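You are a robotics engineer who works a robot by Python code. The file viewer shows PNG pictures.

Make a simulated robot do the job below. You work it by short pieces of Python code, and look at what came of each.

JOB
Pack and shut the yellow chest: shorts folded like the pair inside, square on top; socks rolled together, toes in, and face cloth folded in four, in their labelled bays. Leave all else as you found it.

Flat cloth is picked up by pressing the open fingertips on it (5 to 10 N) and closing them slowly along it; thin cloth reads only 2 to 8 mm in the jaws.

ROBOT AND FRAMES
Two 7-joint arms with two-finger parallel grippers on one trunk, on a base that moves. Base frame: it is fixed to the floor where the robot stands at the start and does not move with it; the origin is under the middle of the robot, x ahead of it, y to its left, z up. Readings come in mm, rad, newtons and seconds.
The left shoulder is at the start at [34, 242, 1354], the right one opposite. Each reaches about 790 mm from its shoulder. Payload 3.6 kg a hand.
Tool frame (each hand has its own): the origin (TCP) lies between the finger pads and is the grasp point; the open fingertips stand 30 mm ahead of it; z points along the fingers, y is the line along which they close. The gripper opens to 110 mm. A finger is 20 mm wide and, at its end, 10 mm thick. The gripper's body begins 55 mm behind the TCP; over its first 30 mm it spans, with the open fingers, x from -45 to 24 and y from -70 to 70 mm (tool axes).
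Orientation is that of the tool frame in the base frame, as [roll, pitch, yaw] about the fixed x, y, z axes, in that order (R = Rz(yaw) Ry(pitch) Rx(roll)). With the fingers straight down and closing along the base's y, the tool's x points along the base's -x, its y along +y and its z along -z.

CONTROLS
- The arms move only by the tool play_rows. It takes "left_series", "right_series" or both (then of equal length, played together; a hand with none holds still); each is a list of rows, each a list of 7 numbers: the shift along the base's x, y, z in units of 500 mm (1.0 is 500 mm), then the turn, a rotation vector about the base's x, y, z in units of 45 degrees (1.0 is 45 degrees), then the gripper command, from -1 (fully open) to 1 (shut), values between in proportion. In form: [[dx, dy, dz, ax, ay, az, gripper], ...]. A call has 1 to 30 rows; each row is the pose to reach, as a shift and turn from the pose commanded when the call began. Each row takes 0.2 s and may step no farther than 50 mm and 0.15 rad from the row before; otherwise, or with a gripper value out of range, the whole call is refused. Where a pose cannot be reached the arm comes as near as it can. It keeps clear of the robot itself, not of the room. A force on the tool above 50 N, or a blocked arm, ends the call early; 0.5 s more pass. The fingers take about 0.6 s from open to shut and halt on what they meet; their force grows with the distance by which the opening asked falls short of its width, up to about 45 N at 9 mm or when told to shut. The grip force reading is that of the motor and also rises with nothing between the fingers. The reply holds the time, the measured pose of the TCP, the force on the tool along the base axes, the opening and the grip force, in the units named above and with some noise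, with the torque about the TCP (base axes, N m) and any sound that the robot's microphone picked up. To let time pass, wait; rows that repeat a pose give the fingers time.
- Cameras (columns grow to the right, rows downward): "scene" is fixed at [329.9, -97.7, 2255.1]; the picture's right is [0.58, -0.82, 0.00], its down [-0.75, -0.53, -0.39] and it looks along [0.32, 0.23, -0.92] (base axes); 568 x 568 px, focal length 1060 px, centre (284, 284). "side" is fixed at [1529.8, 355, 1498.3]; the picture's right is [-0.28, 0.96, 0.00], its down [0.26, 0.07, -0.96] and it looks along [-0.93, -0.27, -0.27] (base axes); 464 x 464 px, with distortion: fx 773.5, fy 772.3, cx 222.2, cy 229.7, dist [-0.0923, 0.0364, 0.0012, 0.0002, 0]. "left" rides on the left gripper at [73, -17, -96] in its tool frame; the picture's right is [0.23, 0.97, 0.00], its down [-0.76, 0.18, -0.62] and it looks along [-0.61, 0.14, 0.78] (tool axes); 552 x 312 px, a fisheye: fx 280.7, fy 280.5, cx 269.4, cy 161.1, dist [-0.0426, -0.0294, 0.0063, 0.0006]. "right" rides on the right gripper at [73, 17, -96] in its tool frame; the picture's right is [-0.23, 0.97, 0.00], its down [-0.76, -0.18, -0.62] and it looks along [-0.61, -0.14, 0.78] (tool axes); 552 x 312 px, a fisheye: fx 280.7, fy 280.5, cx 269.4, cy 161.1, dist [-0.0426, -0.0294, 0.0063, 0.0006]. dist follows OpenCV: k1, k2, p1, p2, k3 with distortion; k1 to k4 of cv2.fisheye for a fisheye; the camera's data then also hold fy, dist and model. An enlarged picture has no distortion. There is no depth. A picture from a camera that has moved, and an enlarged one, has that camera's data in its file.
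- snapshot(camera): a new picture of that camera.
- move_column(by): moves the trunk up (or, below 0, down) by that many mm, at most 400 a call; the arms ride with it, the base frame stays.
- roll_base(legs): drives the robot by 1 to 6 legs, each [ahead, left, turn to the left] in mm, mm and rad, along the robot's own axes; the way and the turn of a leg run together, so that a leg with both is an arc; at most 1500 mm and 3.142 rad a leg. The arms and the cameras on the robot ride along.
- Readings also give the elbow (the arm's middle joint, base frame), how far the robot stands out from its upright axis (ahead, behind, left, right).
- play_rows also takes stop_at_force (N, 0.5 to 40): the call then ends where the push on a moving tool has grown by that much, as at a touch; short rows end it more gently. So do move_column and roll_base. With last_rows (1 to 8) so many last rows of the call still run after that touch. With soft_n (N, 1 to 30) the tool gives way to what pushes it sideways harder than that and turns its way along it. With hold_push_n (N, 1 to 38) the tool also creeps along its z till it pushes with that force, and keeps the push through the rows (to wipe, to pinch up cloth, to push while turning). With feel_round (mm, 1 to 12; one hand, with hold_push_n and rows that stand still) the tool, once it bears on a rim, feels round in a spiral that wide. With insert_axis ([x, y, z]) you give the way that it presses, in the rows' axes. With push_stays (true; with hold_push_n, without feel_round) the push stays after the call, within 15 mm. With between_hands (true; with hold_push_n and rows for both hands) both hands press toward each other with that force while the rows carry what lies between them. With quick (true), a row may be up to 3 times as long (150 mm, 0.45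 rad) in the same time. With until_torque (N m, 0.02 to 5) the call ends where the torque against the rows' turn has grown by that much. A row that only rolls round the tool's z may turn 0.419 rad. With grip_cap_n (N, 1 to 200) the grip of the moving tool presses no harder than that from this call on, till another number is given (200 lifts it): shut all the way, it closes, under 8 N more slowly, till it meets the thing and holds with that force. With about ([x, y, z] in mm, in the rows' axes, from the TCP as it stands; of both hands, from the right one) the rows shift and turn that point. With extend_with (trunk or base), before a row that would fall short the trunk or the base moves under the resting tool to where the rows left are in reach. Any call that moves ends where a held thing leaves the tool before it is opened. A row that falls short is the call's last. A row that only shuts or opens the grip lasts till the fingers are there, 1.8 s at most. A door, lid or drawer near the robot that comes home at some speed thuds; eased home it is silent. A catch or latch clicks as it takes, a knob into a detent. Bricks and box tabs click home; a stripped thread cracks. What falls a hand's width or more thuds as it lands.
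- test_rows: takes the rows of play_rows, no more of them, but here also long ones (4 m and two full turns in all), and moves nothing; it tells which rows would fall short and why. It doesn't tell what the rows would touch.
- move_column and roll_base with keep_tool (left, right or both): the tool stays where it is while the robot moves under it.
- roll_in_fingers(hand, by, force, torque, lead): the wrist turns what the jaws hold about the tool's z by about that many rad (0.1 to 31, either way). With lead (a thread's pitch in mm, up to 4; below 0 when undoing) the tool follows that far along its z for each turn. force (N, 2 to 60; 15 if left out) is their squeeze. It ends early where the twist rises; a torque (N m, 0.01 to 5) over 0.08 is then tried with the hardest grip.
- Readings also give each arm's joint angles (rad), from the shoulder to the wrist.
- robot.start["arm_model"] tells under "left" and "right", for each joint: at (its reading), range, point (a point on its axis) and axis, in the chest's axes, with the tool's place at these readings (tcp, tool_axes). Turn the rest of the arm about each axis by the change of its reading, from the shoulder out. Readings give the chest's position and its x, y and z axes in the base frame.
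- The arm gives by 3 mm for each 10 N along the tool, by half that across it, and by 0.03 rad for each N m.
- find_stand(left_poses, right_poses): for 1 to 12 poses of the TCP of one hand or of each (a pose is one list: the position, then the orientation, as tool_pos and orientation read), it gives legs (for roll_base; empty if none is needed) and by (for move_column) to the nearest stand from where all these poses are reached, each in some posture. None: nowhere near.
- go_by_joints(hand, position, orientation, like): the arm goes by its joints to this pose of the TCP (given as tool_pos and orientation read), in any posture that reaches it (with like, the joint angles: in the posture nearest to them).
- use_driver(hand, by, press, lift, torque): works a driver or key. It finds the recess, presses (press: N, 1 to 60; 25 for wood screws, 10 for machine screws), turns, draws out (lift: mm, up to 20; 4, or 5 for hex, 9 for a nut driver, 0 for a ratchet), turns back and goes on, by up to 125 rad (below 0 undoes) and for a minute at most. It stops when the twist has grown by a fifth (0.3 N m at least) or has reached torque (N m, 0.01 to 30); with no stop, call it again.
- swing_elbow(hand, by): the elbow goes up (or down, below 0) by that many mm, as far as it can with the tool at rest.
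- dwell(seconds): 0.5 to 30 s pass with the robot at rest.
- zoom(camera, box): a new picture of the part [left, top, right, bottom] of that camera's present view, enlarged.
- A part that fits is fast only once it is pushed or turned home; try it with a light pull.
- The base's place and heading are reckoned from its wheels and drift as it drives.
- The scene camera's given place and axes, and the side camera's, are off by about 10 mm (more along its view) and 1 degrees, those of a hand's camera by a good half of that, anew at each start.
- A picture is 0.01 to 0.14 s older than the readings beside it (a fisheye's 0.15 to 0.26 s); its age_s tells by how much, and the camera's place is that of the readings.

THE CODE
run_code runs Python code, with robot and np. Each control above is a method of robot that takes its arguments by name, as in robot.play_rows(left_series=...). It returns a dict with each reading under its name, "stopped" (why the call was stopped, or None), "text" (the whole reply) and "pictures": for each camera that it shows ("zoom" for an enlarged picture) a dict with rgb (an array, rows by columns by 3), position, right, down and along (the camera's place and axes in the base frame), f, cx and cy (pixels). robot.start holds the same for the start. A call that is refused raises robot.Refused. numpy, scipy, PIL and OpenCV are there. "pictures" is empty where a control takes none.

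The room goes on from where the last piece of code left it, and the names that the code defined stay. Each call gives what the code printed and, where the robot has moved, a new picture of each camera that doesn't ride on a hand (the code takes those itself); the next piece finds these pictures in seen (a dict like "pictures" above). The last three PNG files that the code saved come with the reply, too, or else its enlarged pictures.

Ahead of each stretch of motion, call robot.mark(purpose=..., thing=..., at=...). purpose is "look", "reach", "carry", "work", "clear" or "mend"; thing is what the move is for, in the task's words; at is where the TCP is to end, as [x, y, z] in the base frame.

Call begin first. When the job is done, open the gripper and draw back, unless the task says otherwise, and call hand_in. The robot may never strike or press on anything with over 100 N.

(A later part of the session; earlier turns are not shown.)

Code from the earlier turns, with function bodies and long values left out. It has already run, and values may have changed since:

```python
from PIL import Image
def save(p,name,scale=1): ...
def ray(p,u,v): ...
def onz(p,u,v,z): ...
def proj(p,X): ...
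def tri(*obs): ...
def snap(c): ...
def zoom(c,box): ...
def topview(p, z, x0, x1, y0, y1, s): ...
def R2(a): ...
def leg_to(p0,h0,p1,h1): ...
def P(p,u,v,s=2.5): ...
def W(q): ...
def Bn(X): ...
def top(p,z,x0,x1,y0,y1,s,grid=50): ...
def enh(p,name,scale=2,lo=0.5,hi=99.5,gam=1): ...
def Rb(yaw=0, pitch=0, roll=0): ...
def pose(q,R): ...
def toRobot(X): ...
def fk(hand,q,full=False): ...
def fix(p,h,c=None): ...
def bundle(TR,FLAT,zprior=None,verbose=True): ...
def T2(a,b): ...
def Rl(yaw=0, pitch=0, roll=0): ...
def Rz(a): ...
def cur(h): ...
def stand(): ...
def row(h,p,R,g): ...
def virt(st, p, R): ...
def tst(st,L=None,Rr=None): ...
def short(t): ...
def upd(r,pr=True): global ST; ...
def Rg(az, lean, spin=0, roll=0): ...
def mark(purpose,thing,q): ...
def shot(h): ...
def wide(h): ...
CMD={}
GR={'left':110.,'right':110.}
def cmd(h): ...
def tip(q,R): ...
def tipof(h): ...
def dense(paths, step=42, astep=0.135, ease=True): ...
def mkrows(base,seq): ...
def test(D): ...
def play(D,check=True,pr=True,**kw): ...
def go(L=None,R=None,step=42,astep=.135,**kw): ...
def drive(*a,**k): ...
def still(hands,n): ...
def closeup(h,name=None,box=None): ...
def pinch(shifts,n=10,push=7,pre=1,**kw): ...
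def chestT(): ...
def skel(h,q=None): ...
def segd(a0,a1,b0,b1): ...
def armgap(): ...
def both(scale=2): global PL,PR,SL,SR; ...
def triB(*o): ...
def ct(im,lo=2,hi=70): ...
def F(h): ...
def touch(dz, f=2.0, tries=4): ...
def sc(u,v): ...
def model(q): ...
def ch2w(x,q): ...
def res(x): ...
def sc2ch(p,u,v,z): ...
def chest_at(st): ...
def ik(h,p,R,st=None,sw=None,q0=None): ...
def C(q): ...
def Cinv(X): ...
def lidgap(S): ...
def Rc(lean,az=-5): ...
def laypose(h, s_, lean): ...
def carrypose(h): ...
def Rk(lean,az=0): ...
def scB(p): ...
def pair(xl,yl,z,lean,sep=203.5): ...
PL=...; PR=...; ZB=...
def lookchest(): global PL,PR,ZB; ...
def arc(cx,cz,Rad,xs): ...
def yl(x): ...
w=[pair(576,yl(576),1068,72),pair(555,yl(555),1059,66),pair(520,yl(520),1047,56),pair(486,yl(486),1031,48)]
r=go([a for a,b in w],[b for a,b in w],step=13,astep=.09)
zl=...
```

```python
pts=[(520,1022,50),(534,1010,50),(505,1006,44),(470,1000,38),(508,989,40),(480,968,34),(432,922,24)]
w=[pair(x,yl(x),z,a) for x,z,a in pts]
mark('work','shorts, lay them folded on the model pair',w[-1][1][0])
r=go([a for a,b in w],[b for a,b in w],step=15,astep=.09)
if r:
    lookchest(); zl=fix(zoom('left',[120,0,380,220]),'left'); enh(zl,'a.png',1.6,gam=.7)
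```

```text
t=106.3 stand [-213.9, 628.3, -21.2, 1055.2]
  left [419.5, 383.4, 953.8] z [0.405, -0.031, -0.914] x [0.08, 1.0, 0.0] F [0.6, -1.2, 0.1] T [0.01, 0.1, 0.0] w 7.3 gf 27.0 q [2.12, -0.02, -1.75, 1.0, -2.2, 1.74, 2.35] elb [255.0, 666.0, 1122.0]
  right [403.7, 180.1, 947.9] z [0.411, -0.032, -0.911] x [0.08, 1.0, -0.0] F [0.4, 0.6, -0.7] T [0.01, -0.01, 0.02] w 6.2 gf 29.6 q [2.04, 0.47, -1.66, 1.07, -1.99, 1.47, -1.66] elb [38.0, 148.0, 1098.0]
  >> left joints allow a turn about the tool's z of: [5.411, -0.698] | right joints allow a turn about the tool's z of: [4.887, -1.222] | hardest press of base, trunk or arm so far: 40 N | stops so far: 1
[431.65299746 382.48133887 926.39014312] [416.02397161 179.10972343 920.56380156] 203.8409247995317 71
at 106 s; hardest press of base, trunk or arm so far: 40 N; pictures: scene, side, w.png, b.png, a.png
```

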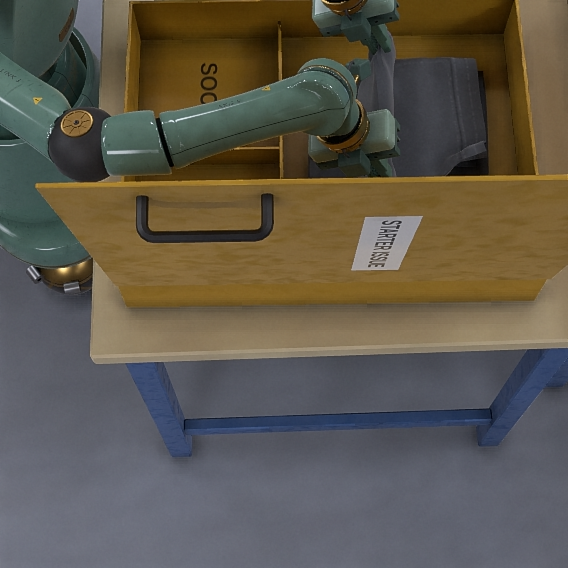

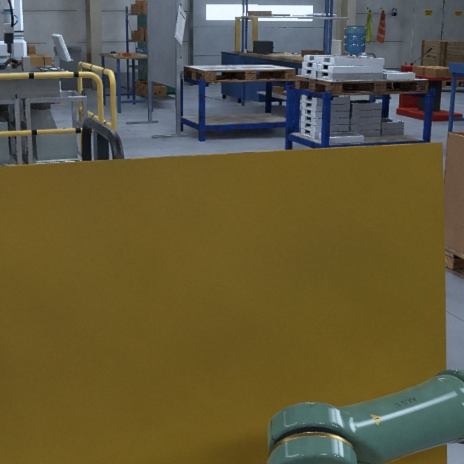

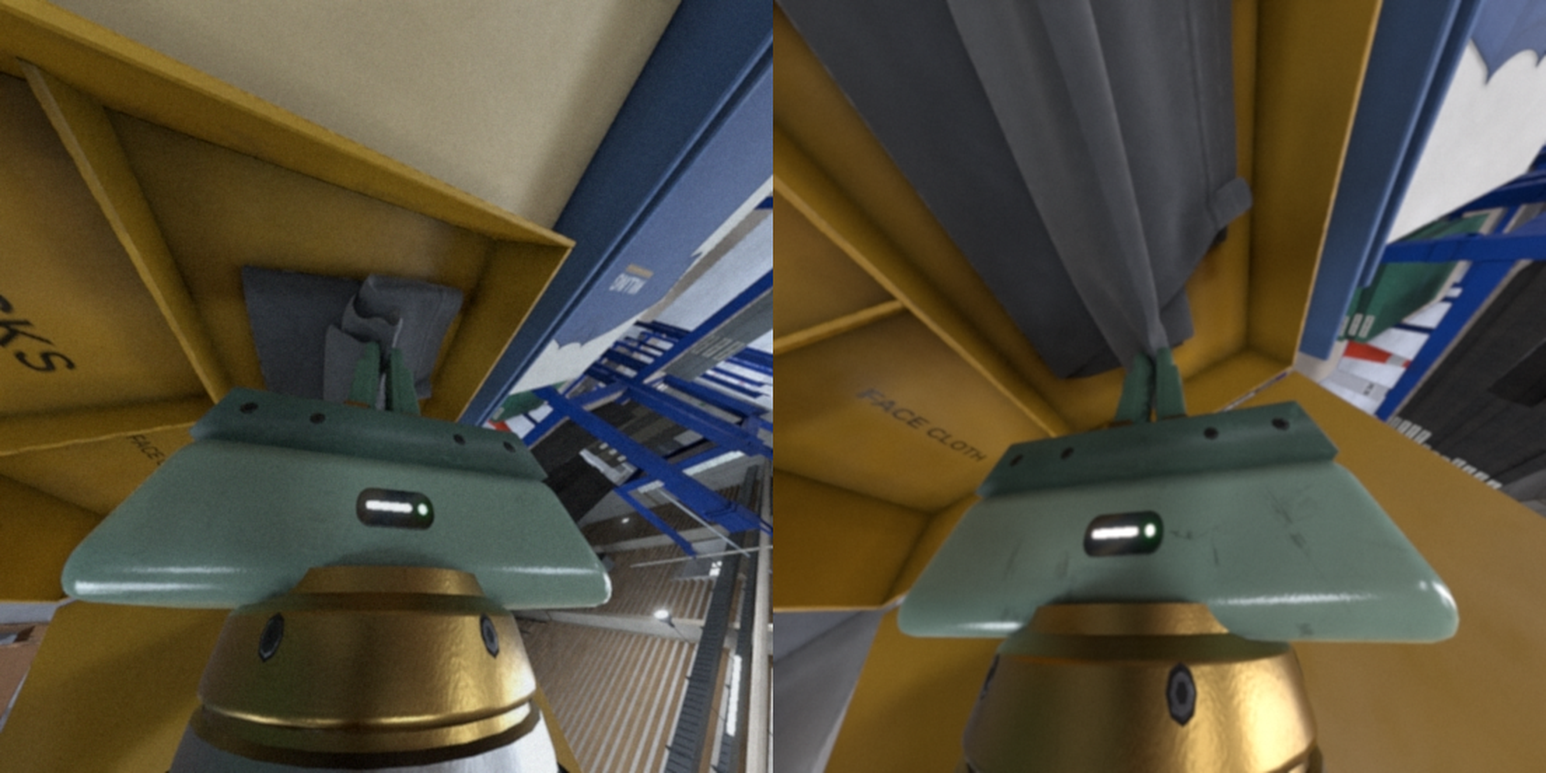

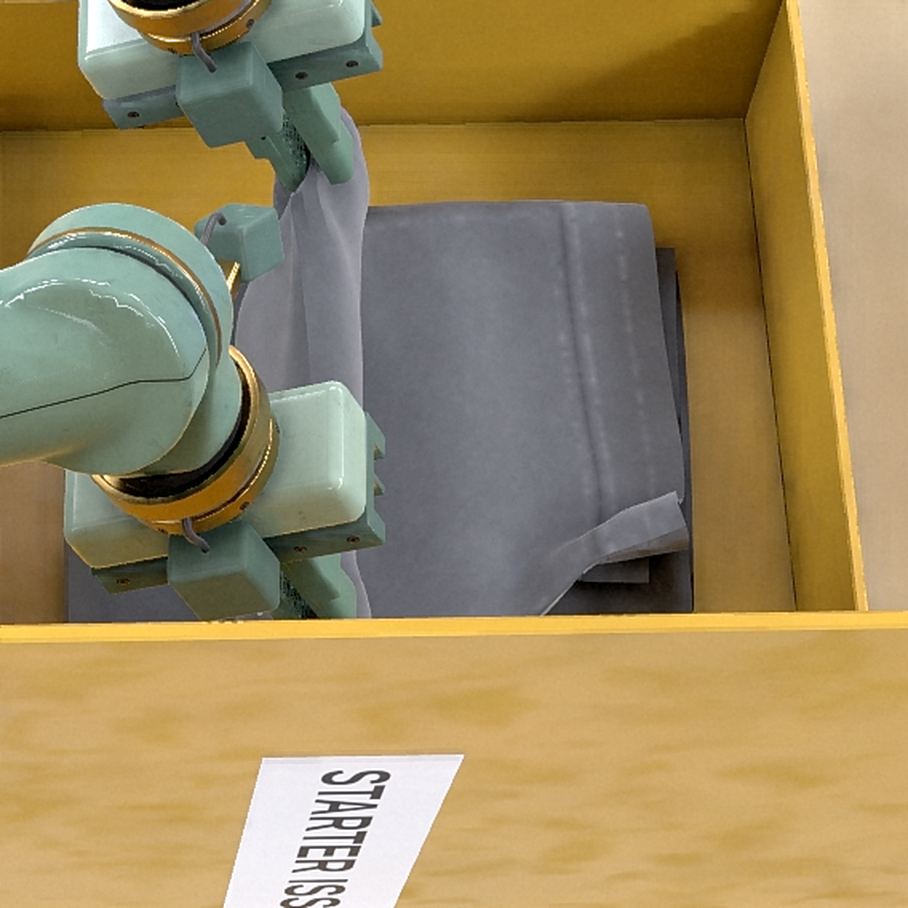

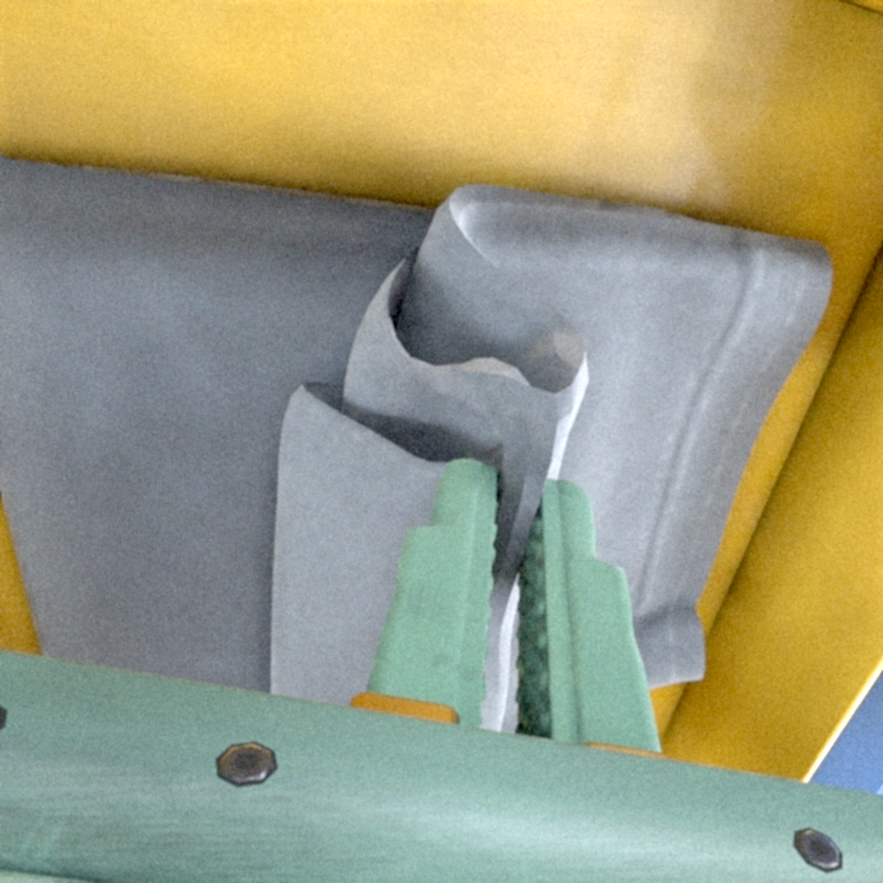

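```python
pts=[(380,880,15),(352,848,13),(343,831,13)]
w=[pair(x,yl(x)-1,z,a,sep=202) for x,z,a in pts]
mark('work','shorts, lay them folded on the model pair',w[-1][1][0])
r=go([a for a,b in w],[b for a,b in w],step=14,astep=.09)
if r:
    lookchest(); zl=fix(zoom('left',[120,0,420,220]),'left'); enh(zl,'a.png',1.6,gam=.7)
```

```text
t=109.0 stand [-213.9, 628.3, -21.2, 1055.8]
  left [334.2, 388.1, 866.5] z [0.224, -0.015, -0.974] x [0.08, 1.0, 0.0] F [-0.2, -0.5, 4.9] T [-0.07, 0.01, -0.02] w 7.8 gf 28.4 q [1.99, 0.03, -1.74, 1.27, -2.16, 1.73, 2.58] elb [269.0, 678.0, 1083.0]
  right [319.9, 187.8, 860.6] z [0.229, -0.014, -0.973] x [0.08, 1.0, 0.0] F [0.6, 0.0, 3.0] T [0.04, -0.12, 0.01] w 6.2 gf 29.0 q [1.96, 0.65, -1.74, 1.42, -2.02, 1.51, -1.52] elb [-0.0, 108.0, 1071.0]
  >> left joints allow a turn about the tool's z of: [5.585, -0.698] | right joints allow a turn about the tool's z of: [4.887, -1.396] | hardest press of base, trunk or arm so far: 40 N | stops so far: 1
[340.94261868 387.62832632 837.26693227] [326.75825062 187.35645708 831.40117146] 201.45675000235443 33
at 109 s; hardest press of base, trunk or arm so far: 40 N; pictures: scene, side, w.png, b.png, a.png
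```

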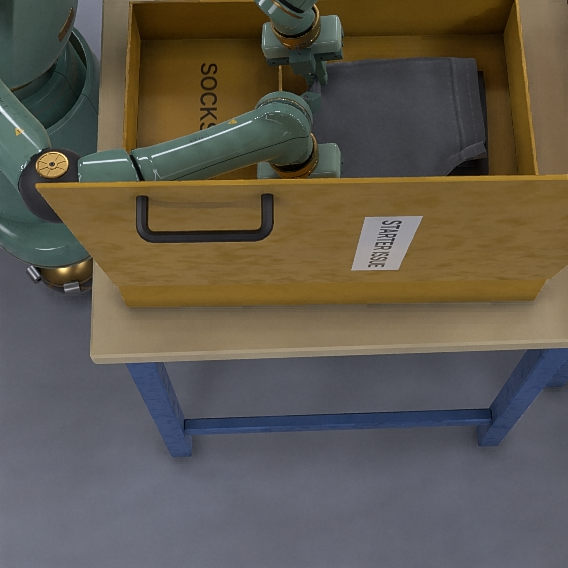

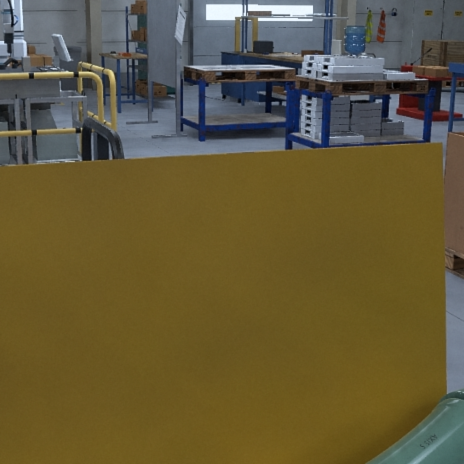

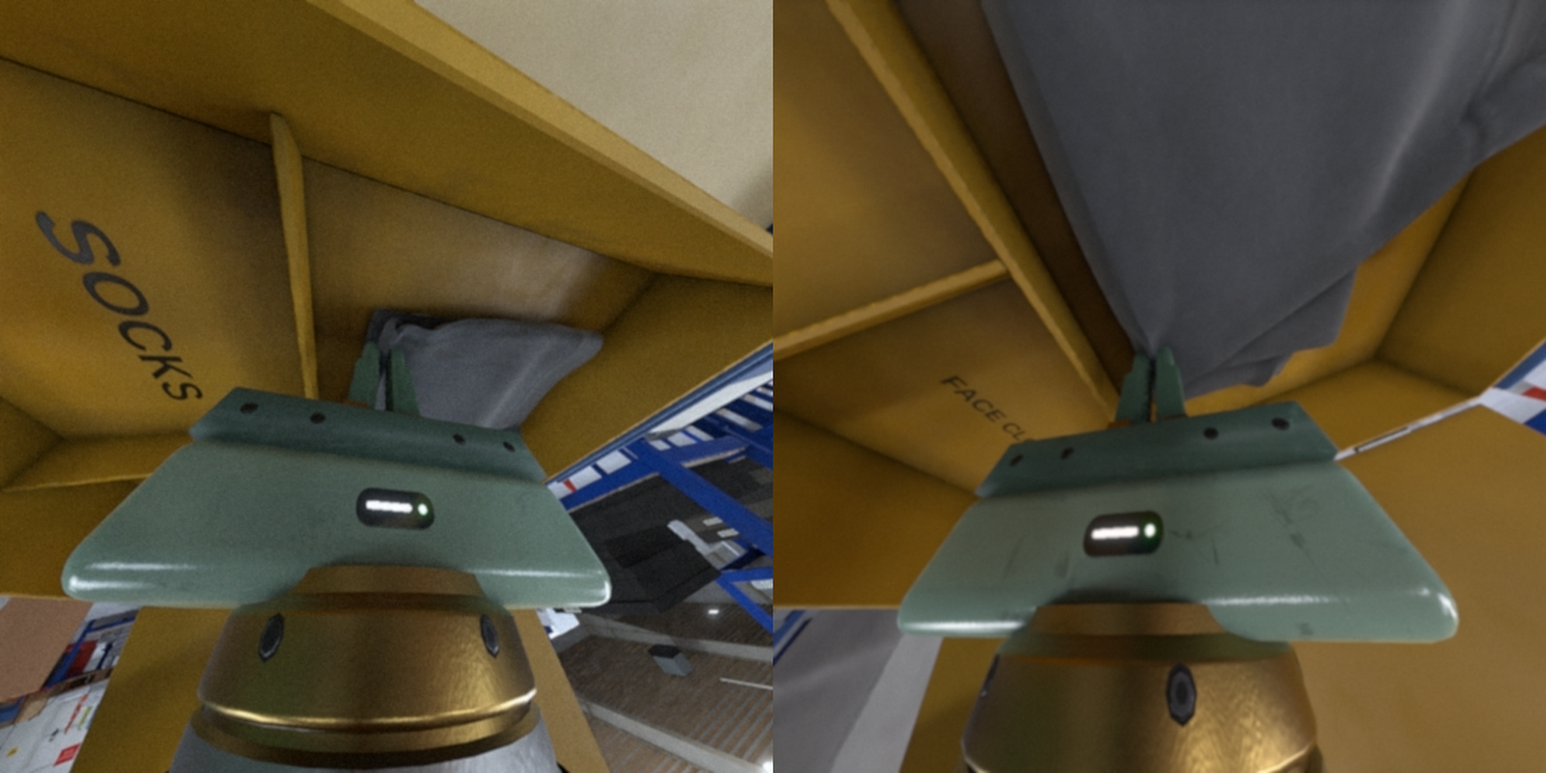

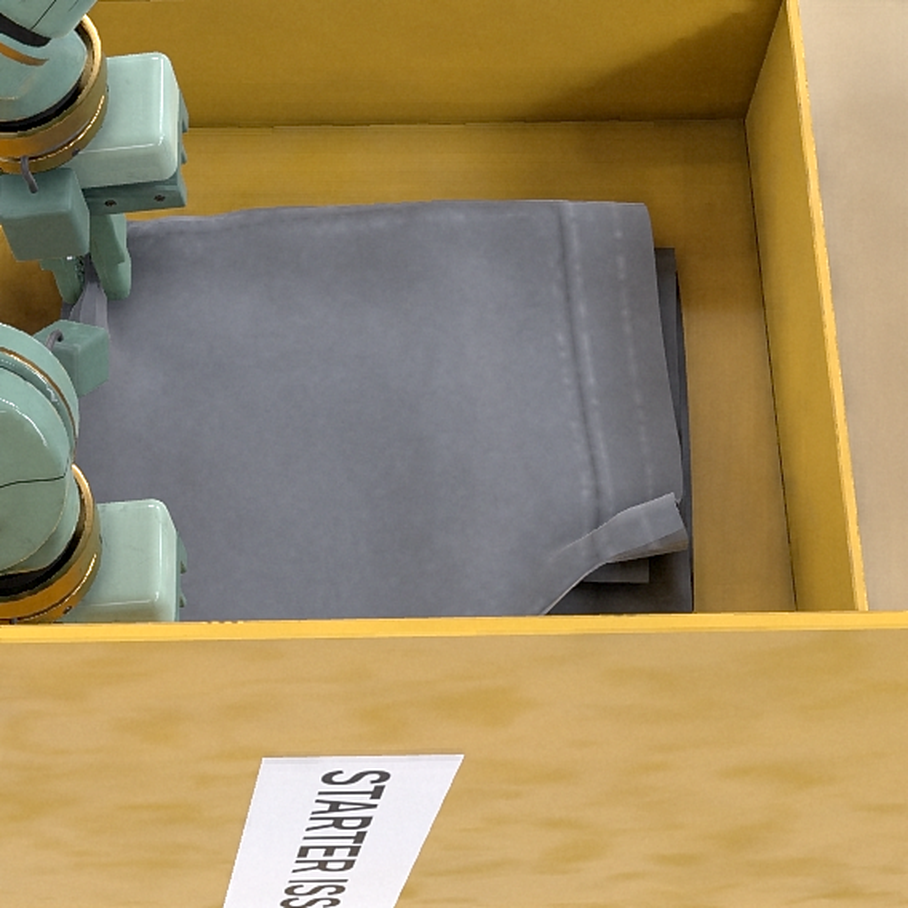

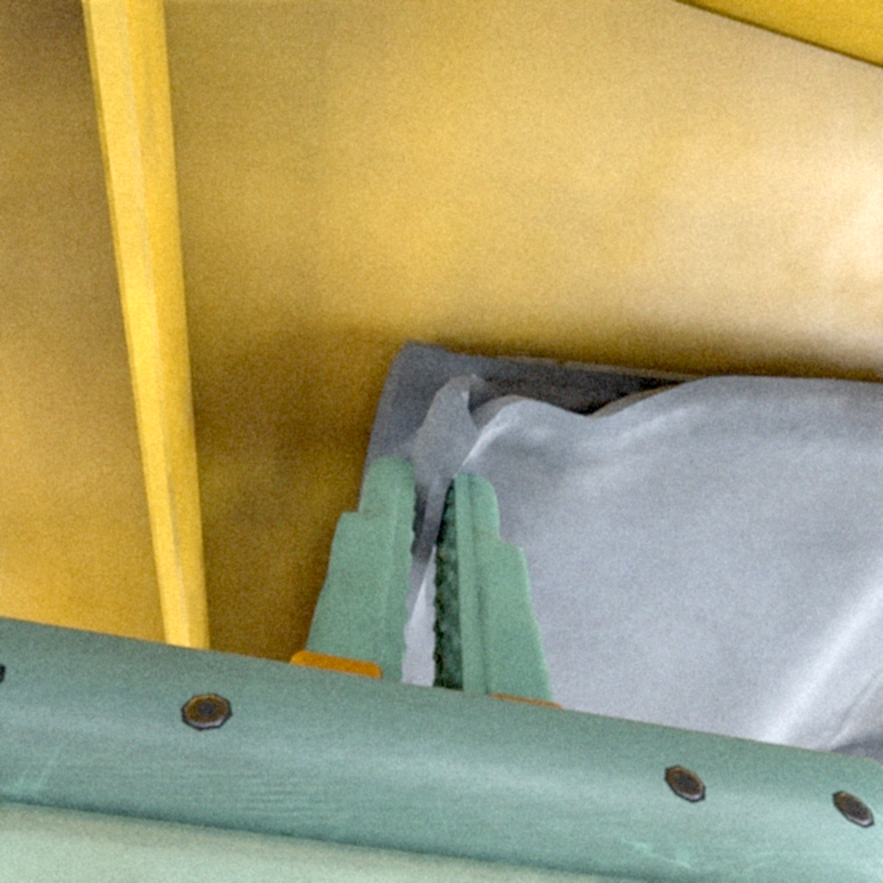

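```python
D={}
for h in ('left','right'):
    p,R=cmd(h); D[h]=[(p+np.array([-2.5*i,0,1.2*i]),R,8+5*i) for i in range(1,5)]+[(p+[-12,0,9],R,28)]
sv=dict(CMD),dict(GR)
for h in D: CMD[h]=D[h][-1][:2]; GR[h]=D[h][-1][2]
Ra=Rg(-4.4,13,-90); Rb_=Rg(-4.4,40,-90); Rc_=Rg(-4.4,15,-90)
D2=dense({'left':[(tip([325,392,880],Ra),Ra,28),(tip([360,480,975],Rc_),Rc_,28)],'right':[(tip([315,192,875],Ra),Ra,28),(tip([480,262,935],Rb_),Rb_,8)]},32)
CMD.clear();CMD.update(sv[0]);GR.update(sv[1])
D={h:D[h]+D2[h] for h in D}
mark('clear','shorts',D['right'][-1][0])
r=play(D)
if r:
    lookchest()
    Image.fromarray(np.hstack([ct(top(PL,830,250,680,40,500,.7,50),2,85),ct(top(PR,830,250,680,40,500,.7,50),2,85)])).save('a.png')
```

```text
t=112.9 stand [-213.9, 628.3, -21.2, 1055.4]
  left [352.2, 481.1, 1005.0] z [0.261, -0.024, -0.965] x [0.08, 1.0, -0.0] F [0.6, 0.0, 0.3] T [0.03, 0.09, -0.01] w 27.8 gf 0.1 q [2.28, 0.32, -1.69, 1.53, -2.06, 1.92, 2.44] elb [274.0, 773.0, 1169.0]
  right [460.0, 264.0, 959.3] z [0.643, -0.05, -0.764] x [0.08, 1.0, -0.0] F [0.2, -0.7, -0.1] T [0.06, 0.01, 0.05] w 8.9 gf 0.1 q [1.98, 0.34, -1.59, 1.15, -2.2, 1.22, -1.29] elb [65.0, 177.0, 1084.0]
  >> left joints allow a turn about the tool's z of: [5.411, -0.873] | right joints allow a turn about the tool's z of: [4.538, -1.745] | hardest press of base, trunk or arm so far: 40 N | stops so far: 1
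[360.05043306 480.38620582 976.05211829] [479.29060096 262.50425862 936.38554394] 209.57330525379126 100
at 113 s; hardest press of base, trunk or arm so far: 40 N; pictures: scene, side, w.png, b.png, a.png
```

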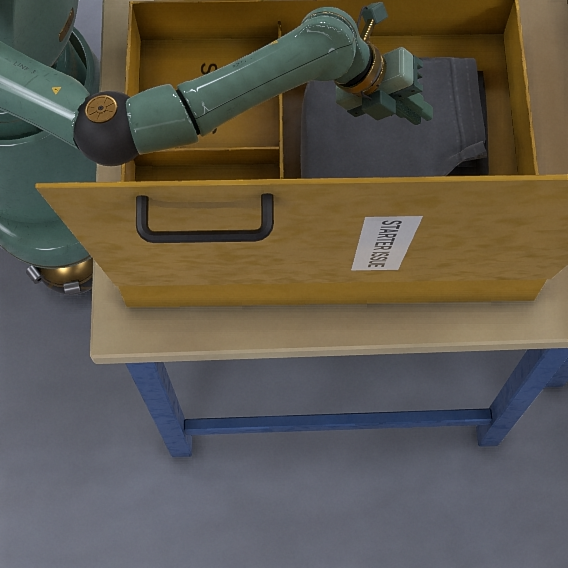

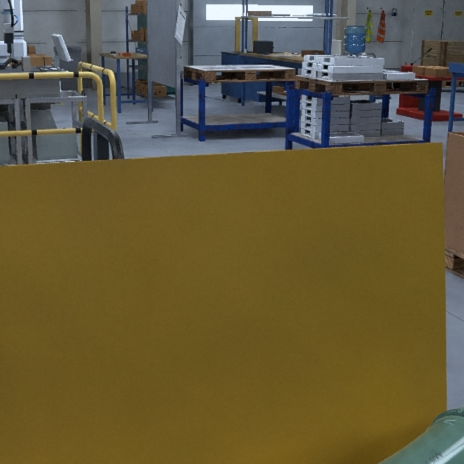

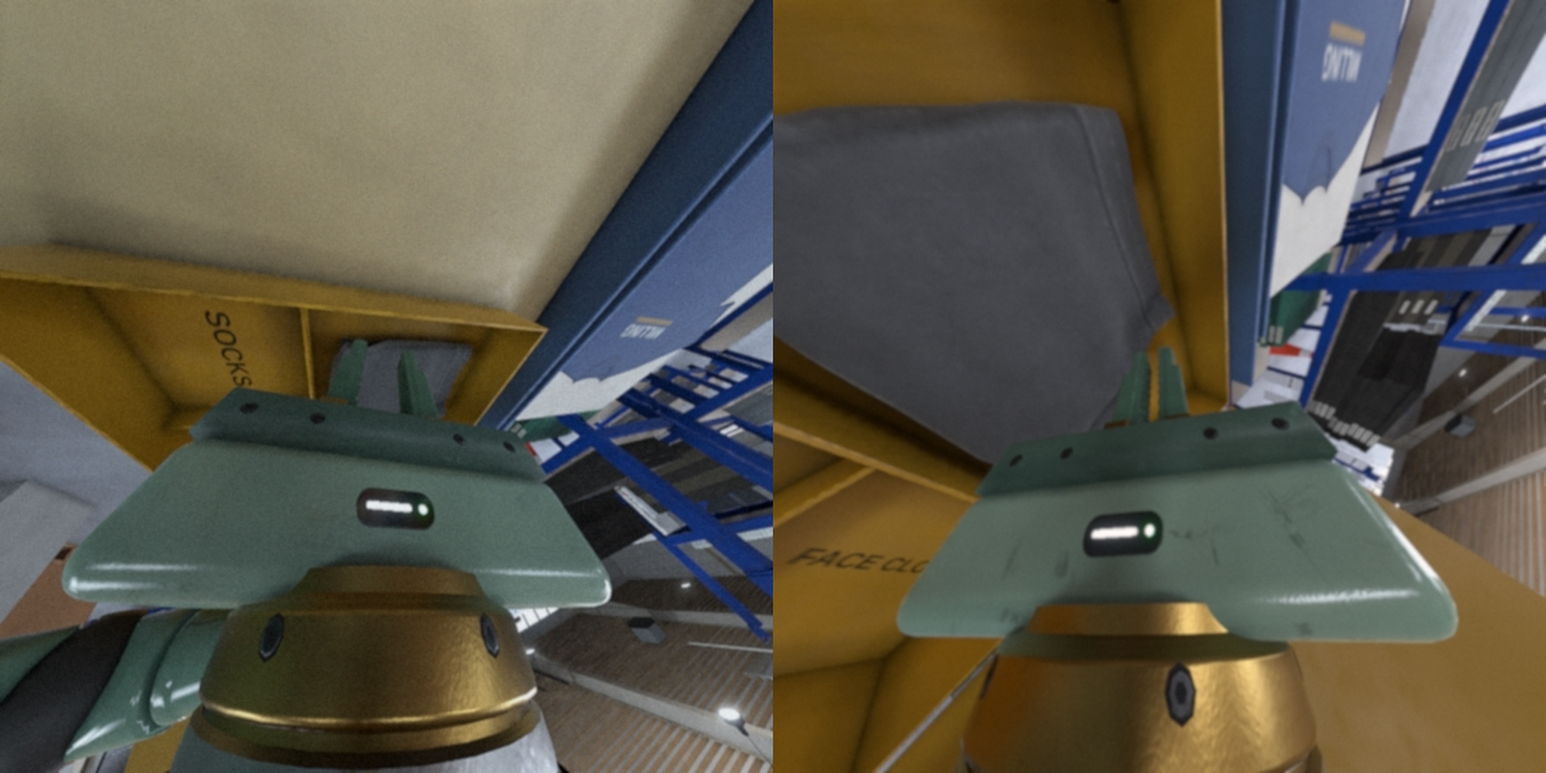

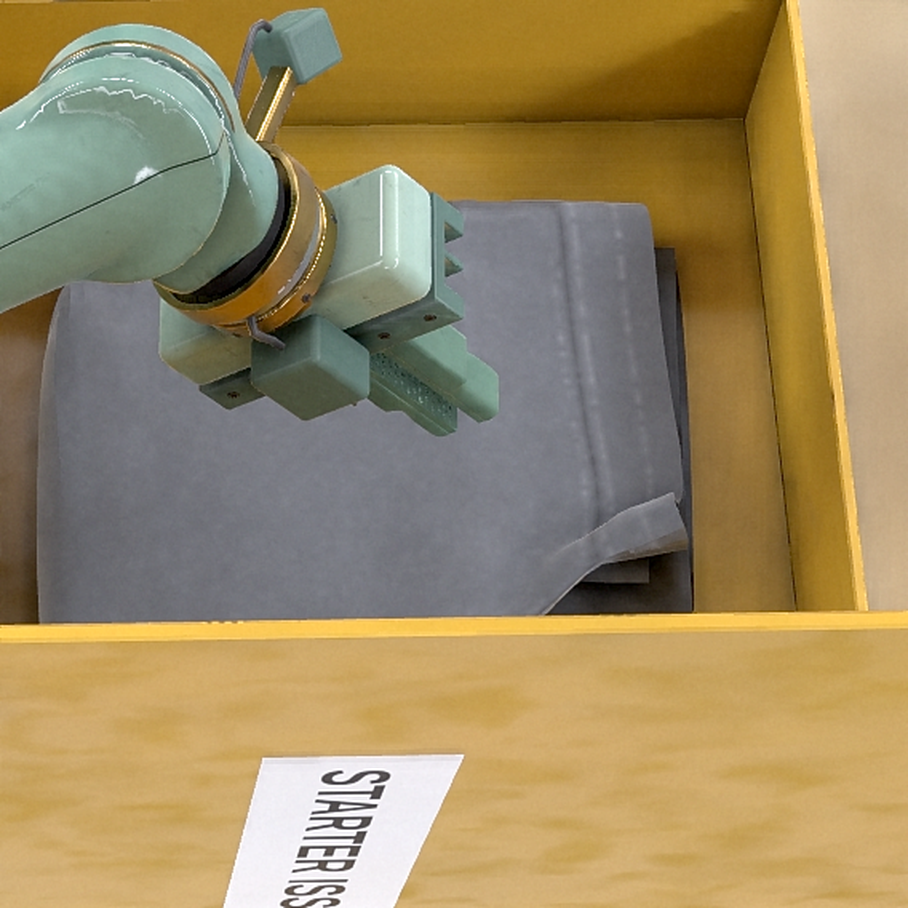

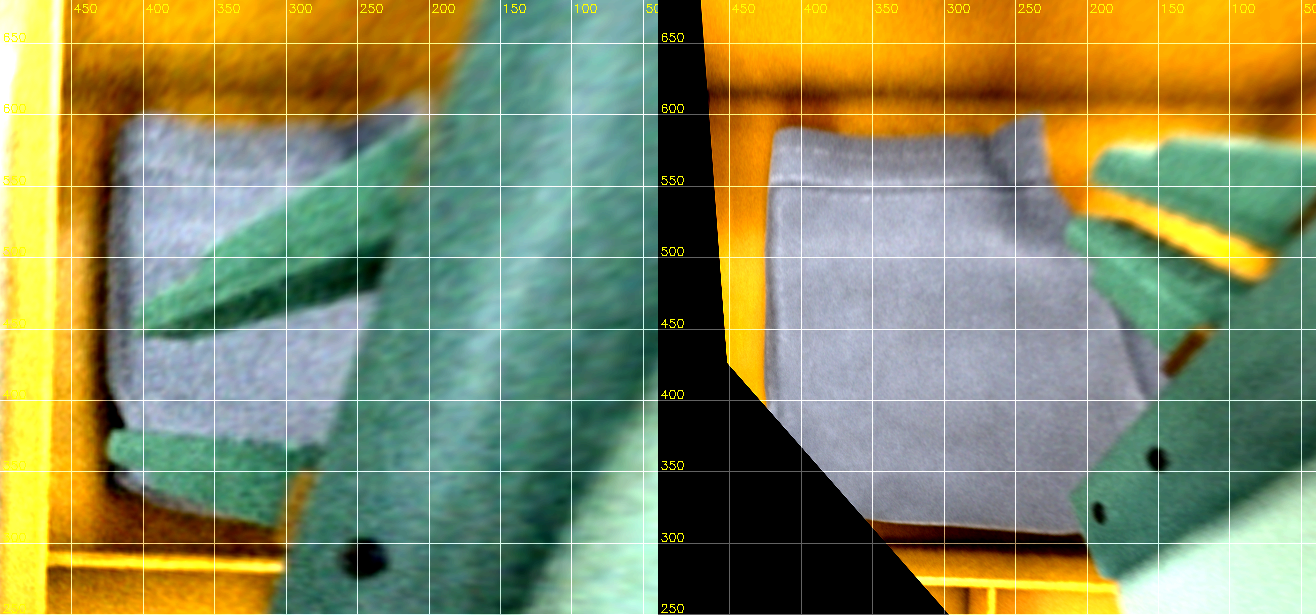

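```python
z=zoom('scene',[425,120,505,190]); enh(z,'b.png',1.5,gam=.8); ZB=scB(z)
zr=fix(zoom('right',[215,45,325,145]),'right'); enh(zr,'a.png',1.6,gam=.7)
```

```text
at 113 s; hardest press of base, trunk or arm so far: 40 N; pictures: b.png, a.png
```

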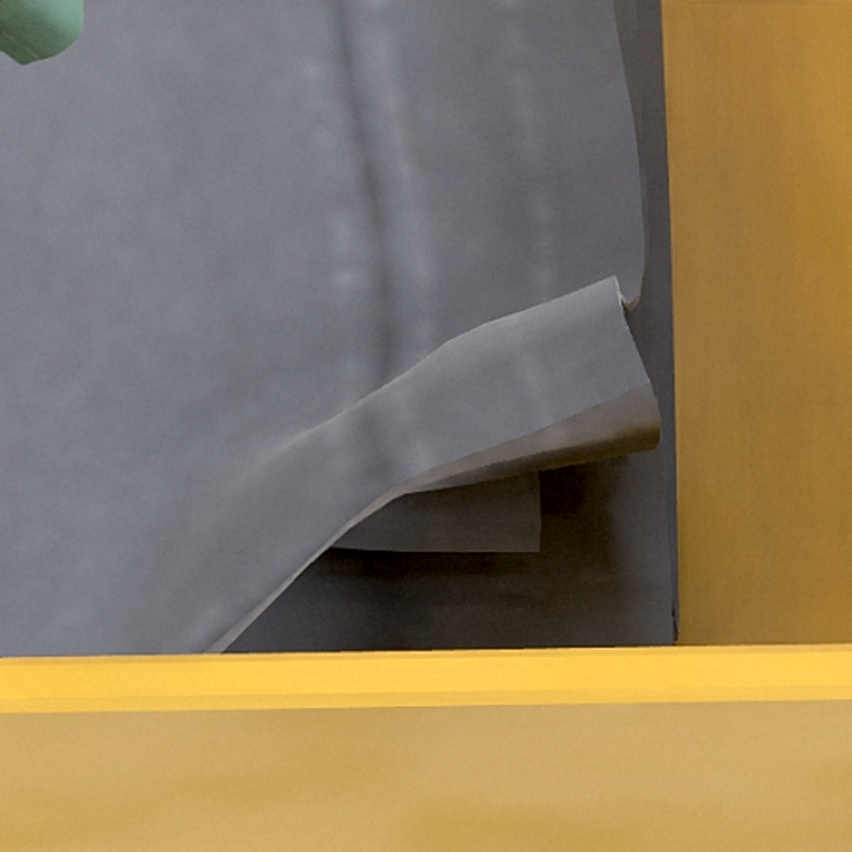

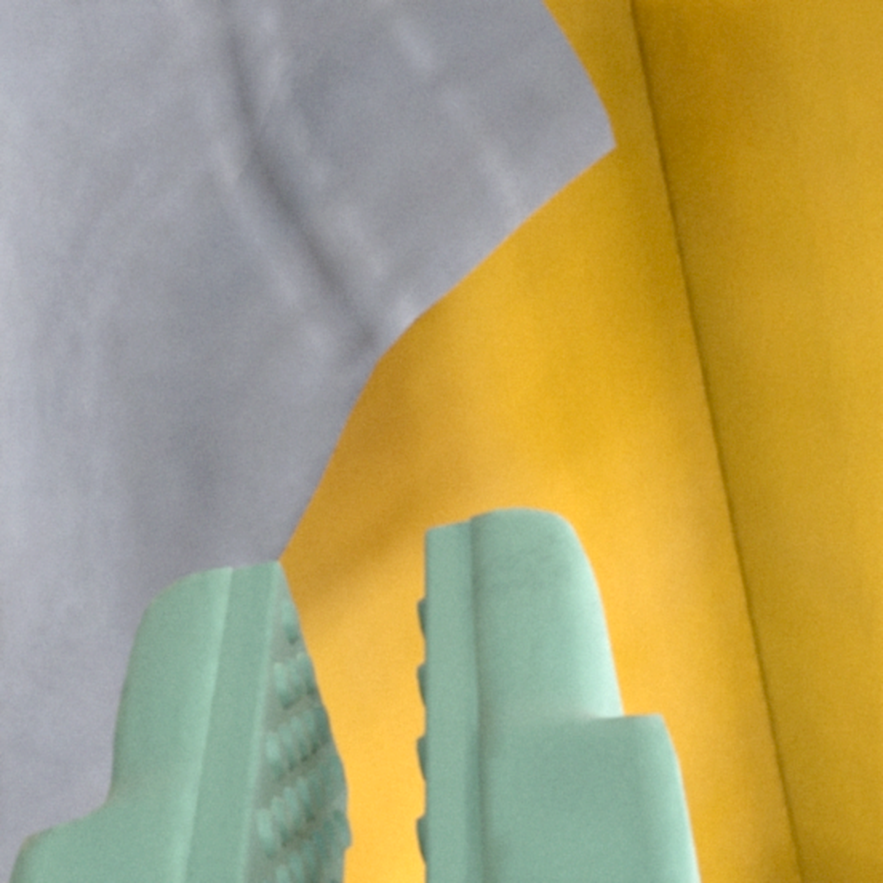

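```python
for s_ in [(617,277),(650,385),(660,440)]: print(s_,triB((ZB,s_[0]/1.5,s_[1]/1.5),(zr,615/1.6,147/1.6)))
print('band seam',triB((ZB,392/1.5,487/1.5),(zr,385/1.6,350/1.6)))
print('stitch',triB((ZB,548/1.5,420/1.5),(zr,520/1.6,222/1.6)))
print('lower corner',[Bn(onz(ZB,540/1.5,551/1.5,z)).round() for z in (820,830)])
for k,(a,b) in {'waist left':((650,205),(1118-773,112))}.items():
    z=zoom('scene',[290,0,550,200]); print(k,triB((scB(z),a[0]/1.6,a[1]/1.6),(PR,b[0]/1.4,b[1]/1.4)))
```

```text
(617, 277) (array([571.2, 249.8, 868. ]), [1.3, 1.3])
(650, 385) (array([579.5, 242. , 854.2]), [1.7, 1.7])
(660, 440) (array([583.1, 238.1, 847.5]), [3.6, 3.6])
band seam (array([544. , 232.8, 846.1]), [2.2, 2.2])
stitch (array([565.5, 239.2, 850.8]), [1.7, 1.7])
lower corner [array([567., 233., 820.]), array([565., 228., 830.])]
waist left (array([590.2, 416.5, 829.7]), [1.2, 1.2])
at 113 s; hardest press of base, trunk or arm so far: 40 N; pictures: 286_zoom.png
```

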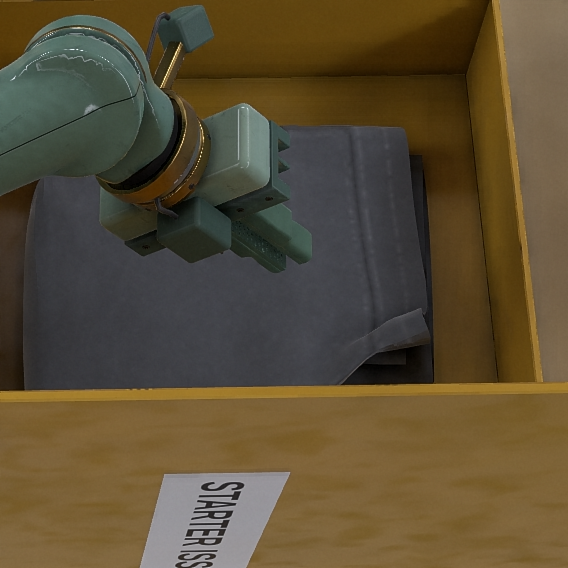

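```python
Rp=Rg(-14,52,-90)
for xe in (570,562,555):
    Rr=[(tip([540,292,880],Rg(-10,47,-90)),Rg(-10,47,-90),4),(tip([xe+3,288,846],Rp),Rp,4),(tip([xe,245,843],Rp),Rp,4),(tip([xe-4,208,840],Rp),Rp,4)]
    D=dense({'right':Rr},16); t=test(D); print(xe,t[:200])
    if t.startswith('every'): break
if t.startswith('every'):
    mark('mend','shorts, brush the waist corner flat',Rr[-1][0])
    r=play(D,check=False,stop_at_force=None) if False else play(D,check=False)
    print(lidgap(skel('right')))
    z=zoom('scene',[400,90,520,200]); enh(z,'b.png',1.5,gam=.8); ZB=scB(z)
    zr=fix(zoom('right',[150,10,400,200]),'right'); enh(zr,'a.png',1.6,gam=.7)
```

```text
570 every row is in reach
t=116.3 stand [-213.9, 628.3, -21.2, 1055.4]
  left [351.9, 480.9, 1005.1] z [0.261, -0.024, -0.965] x [0.08, 1.0, -0.0] F [0.4, 0.3, 0.3] T [-0.03, 0.05, -0.02] w 27.8 gf 0.0 q [2.28, 0.32, -1.69, 1.53, -2.06, 1.92, 2.44] elb [273.0, 773.0, 1169.0]
  right [542.1, 214.0, 859.5] z [0.767, -0.189, -0.613] x [0.24, 0.97, 0.0] F [0.2, -0.4, -0.6] T [0.01, -0.05, 0.03] w 5.7 gf 0.1 q [1.73, 0.03, -1.51, 0.44, -2.26, 0.72, -1.24] elb [109.0, 266.0, 1009.0]
  >> right joints allow a turn about the tool's z of: [4.363, -1.745] | hardest press of base, trunk or arm so far: 40 N | stops so far: 1
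131
at 116 s; hardest press of base, trunk or arm so far: 40 N; pictures: scene, side, b.png, a.png
```

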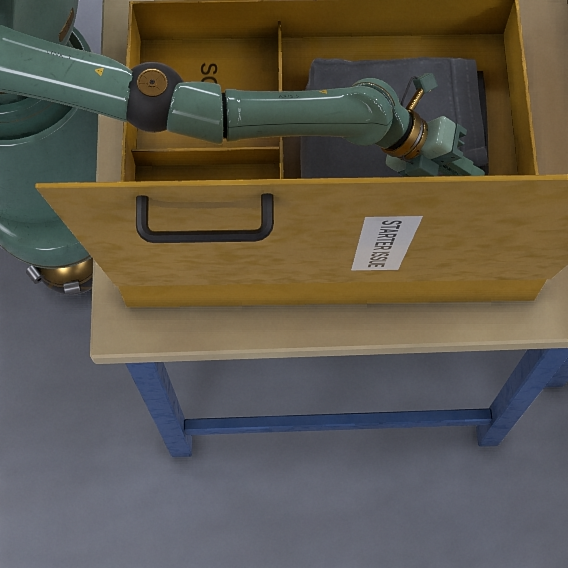

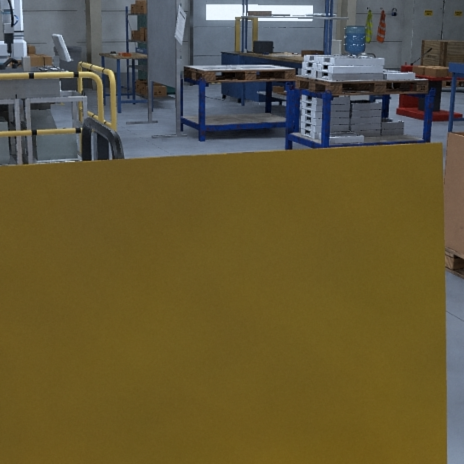

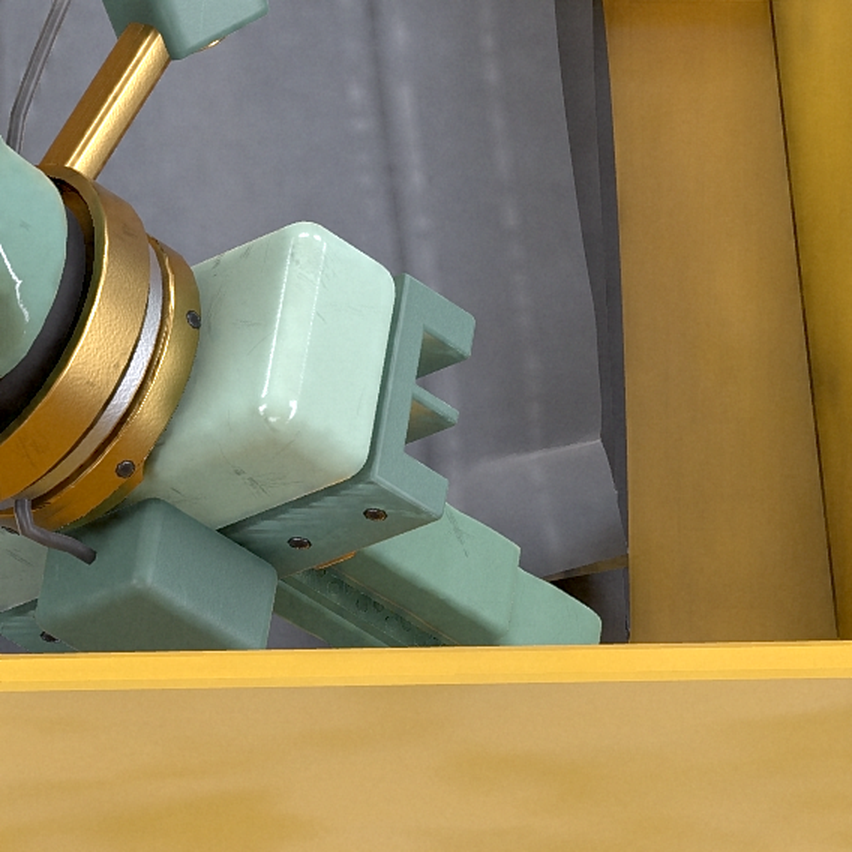

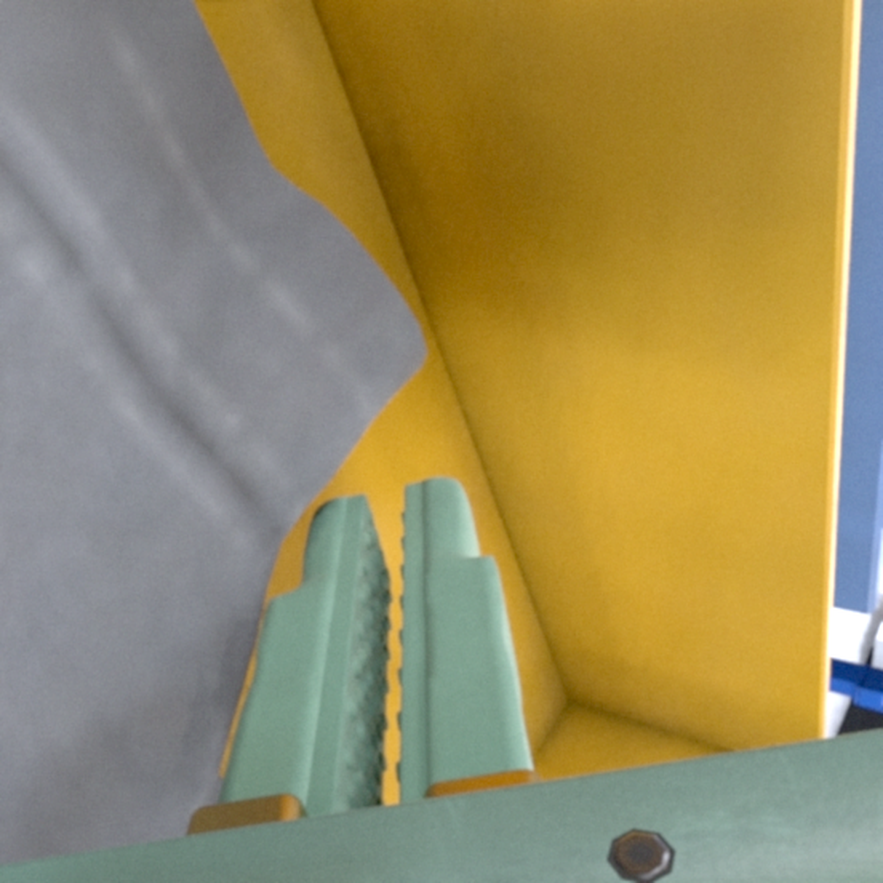

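```python
Ra=Rg(-8,40,-90); Rb_=Rg(-5,20,-90)
mark('clear','shorts',tip([400,215,1030],Rb_))
r=go(None,[(tip([545,208,885],Rg(-12,50,-90)),Rg(-12,50,-90),10),(tip([480,210,960],Ra),Ra,25),(tip([410,215,1030],Rb_),Rb_,40)],step=40)
print(lidgap(skel('right')))
PR=wide('right'); zr=fix(zoom('right',[120,0,420,200]),'right'); enh(zr,'a.png',1.6,gam=.7)
Image.fromarray(ct(top(PR,828,250,680,20,500,.6,50),2,85)).save('c.png')
mark('reach','socks',[400,1030,1005])
r=drive(-220,1085,-12)
z=zoom('scene',[280,0,550,200]); enh(z,'b.png',1.5,gam=.8)
```

```text
t=119.4 stand [-213.9, 628.3, -21.2, 1055.6]
  left [351.9, 480.7, 1005.1] z [0.261, -0.024, -0.965] x [0.08, 1.0, -0.0] F [0.6, 0.2, 0.3] T [0.0, 0.07, -0.01] w 27.8 gf 0.0 q [2.28, 0.32, -1.69, 1.53, -2.06, 1.92, 2.44] elb [273.0, 773.0, 1169.0]
  right [399.5, 216.1, 1058.5] z [0.344, -0.024, -0.939] x [0.08, 1.0, 0.0] F [-0.2, -0.1, 0.2] T [0.0, -0.03, 0.01] w 40.8 gf 0.0 q [2.24, 0.3, -1.66, 0.84, -1.96, 1.78, -1.86] elb [55.0, 195.0, 1159.0]
  >> right joints allow a turn about the tool's z of: [5.061, -1.047] | hardest press of base, trunk or arm so far: 40 N | stops so far: 1
129
leg [-1.36585e+02  4.36325e+02  1.61000e-01]
t=122.3 stand [-222.5, 1088.4, -11.1, 1055.6]
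  left [361.3, 1042.0, 1005.1] z [0.262, 0.02, -0.965] x [-0.09, 1.0, -0.0] F [0.4, 0.8, 0.3] T [-0.06, 0.07, -0.03] w 27.8 gf 0.1 q [2.27, 0.32, -1.69, 1.53, -2.06, 1.92, 2.44] elb [234.0, 1315.0, 1169.0]
  right [453.4, 789.4, 1058.8] z [0.342, 0.026, -0.939] x [-0.09, 1.0, -0.0] F [0.2, -0.3, -0.2] T [0.03, 0.01, 0.01] w 40.8 gf 0.1 q [2.24, 0.3, -1.66, 0.85, -1.97, 1.78, -1.85] elb [119.0, 709.0, 1160.0]
  >> hardest press of base, trunk or arm so far: 40 N | stops so far: 1
at 122 s; hardest press of base, trunk or arm so far: 40 N; pictures: scene, side, a.png, c.png, b.png
```

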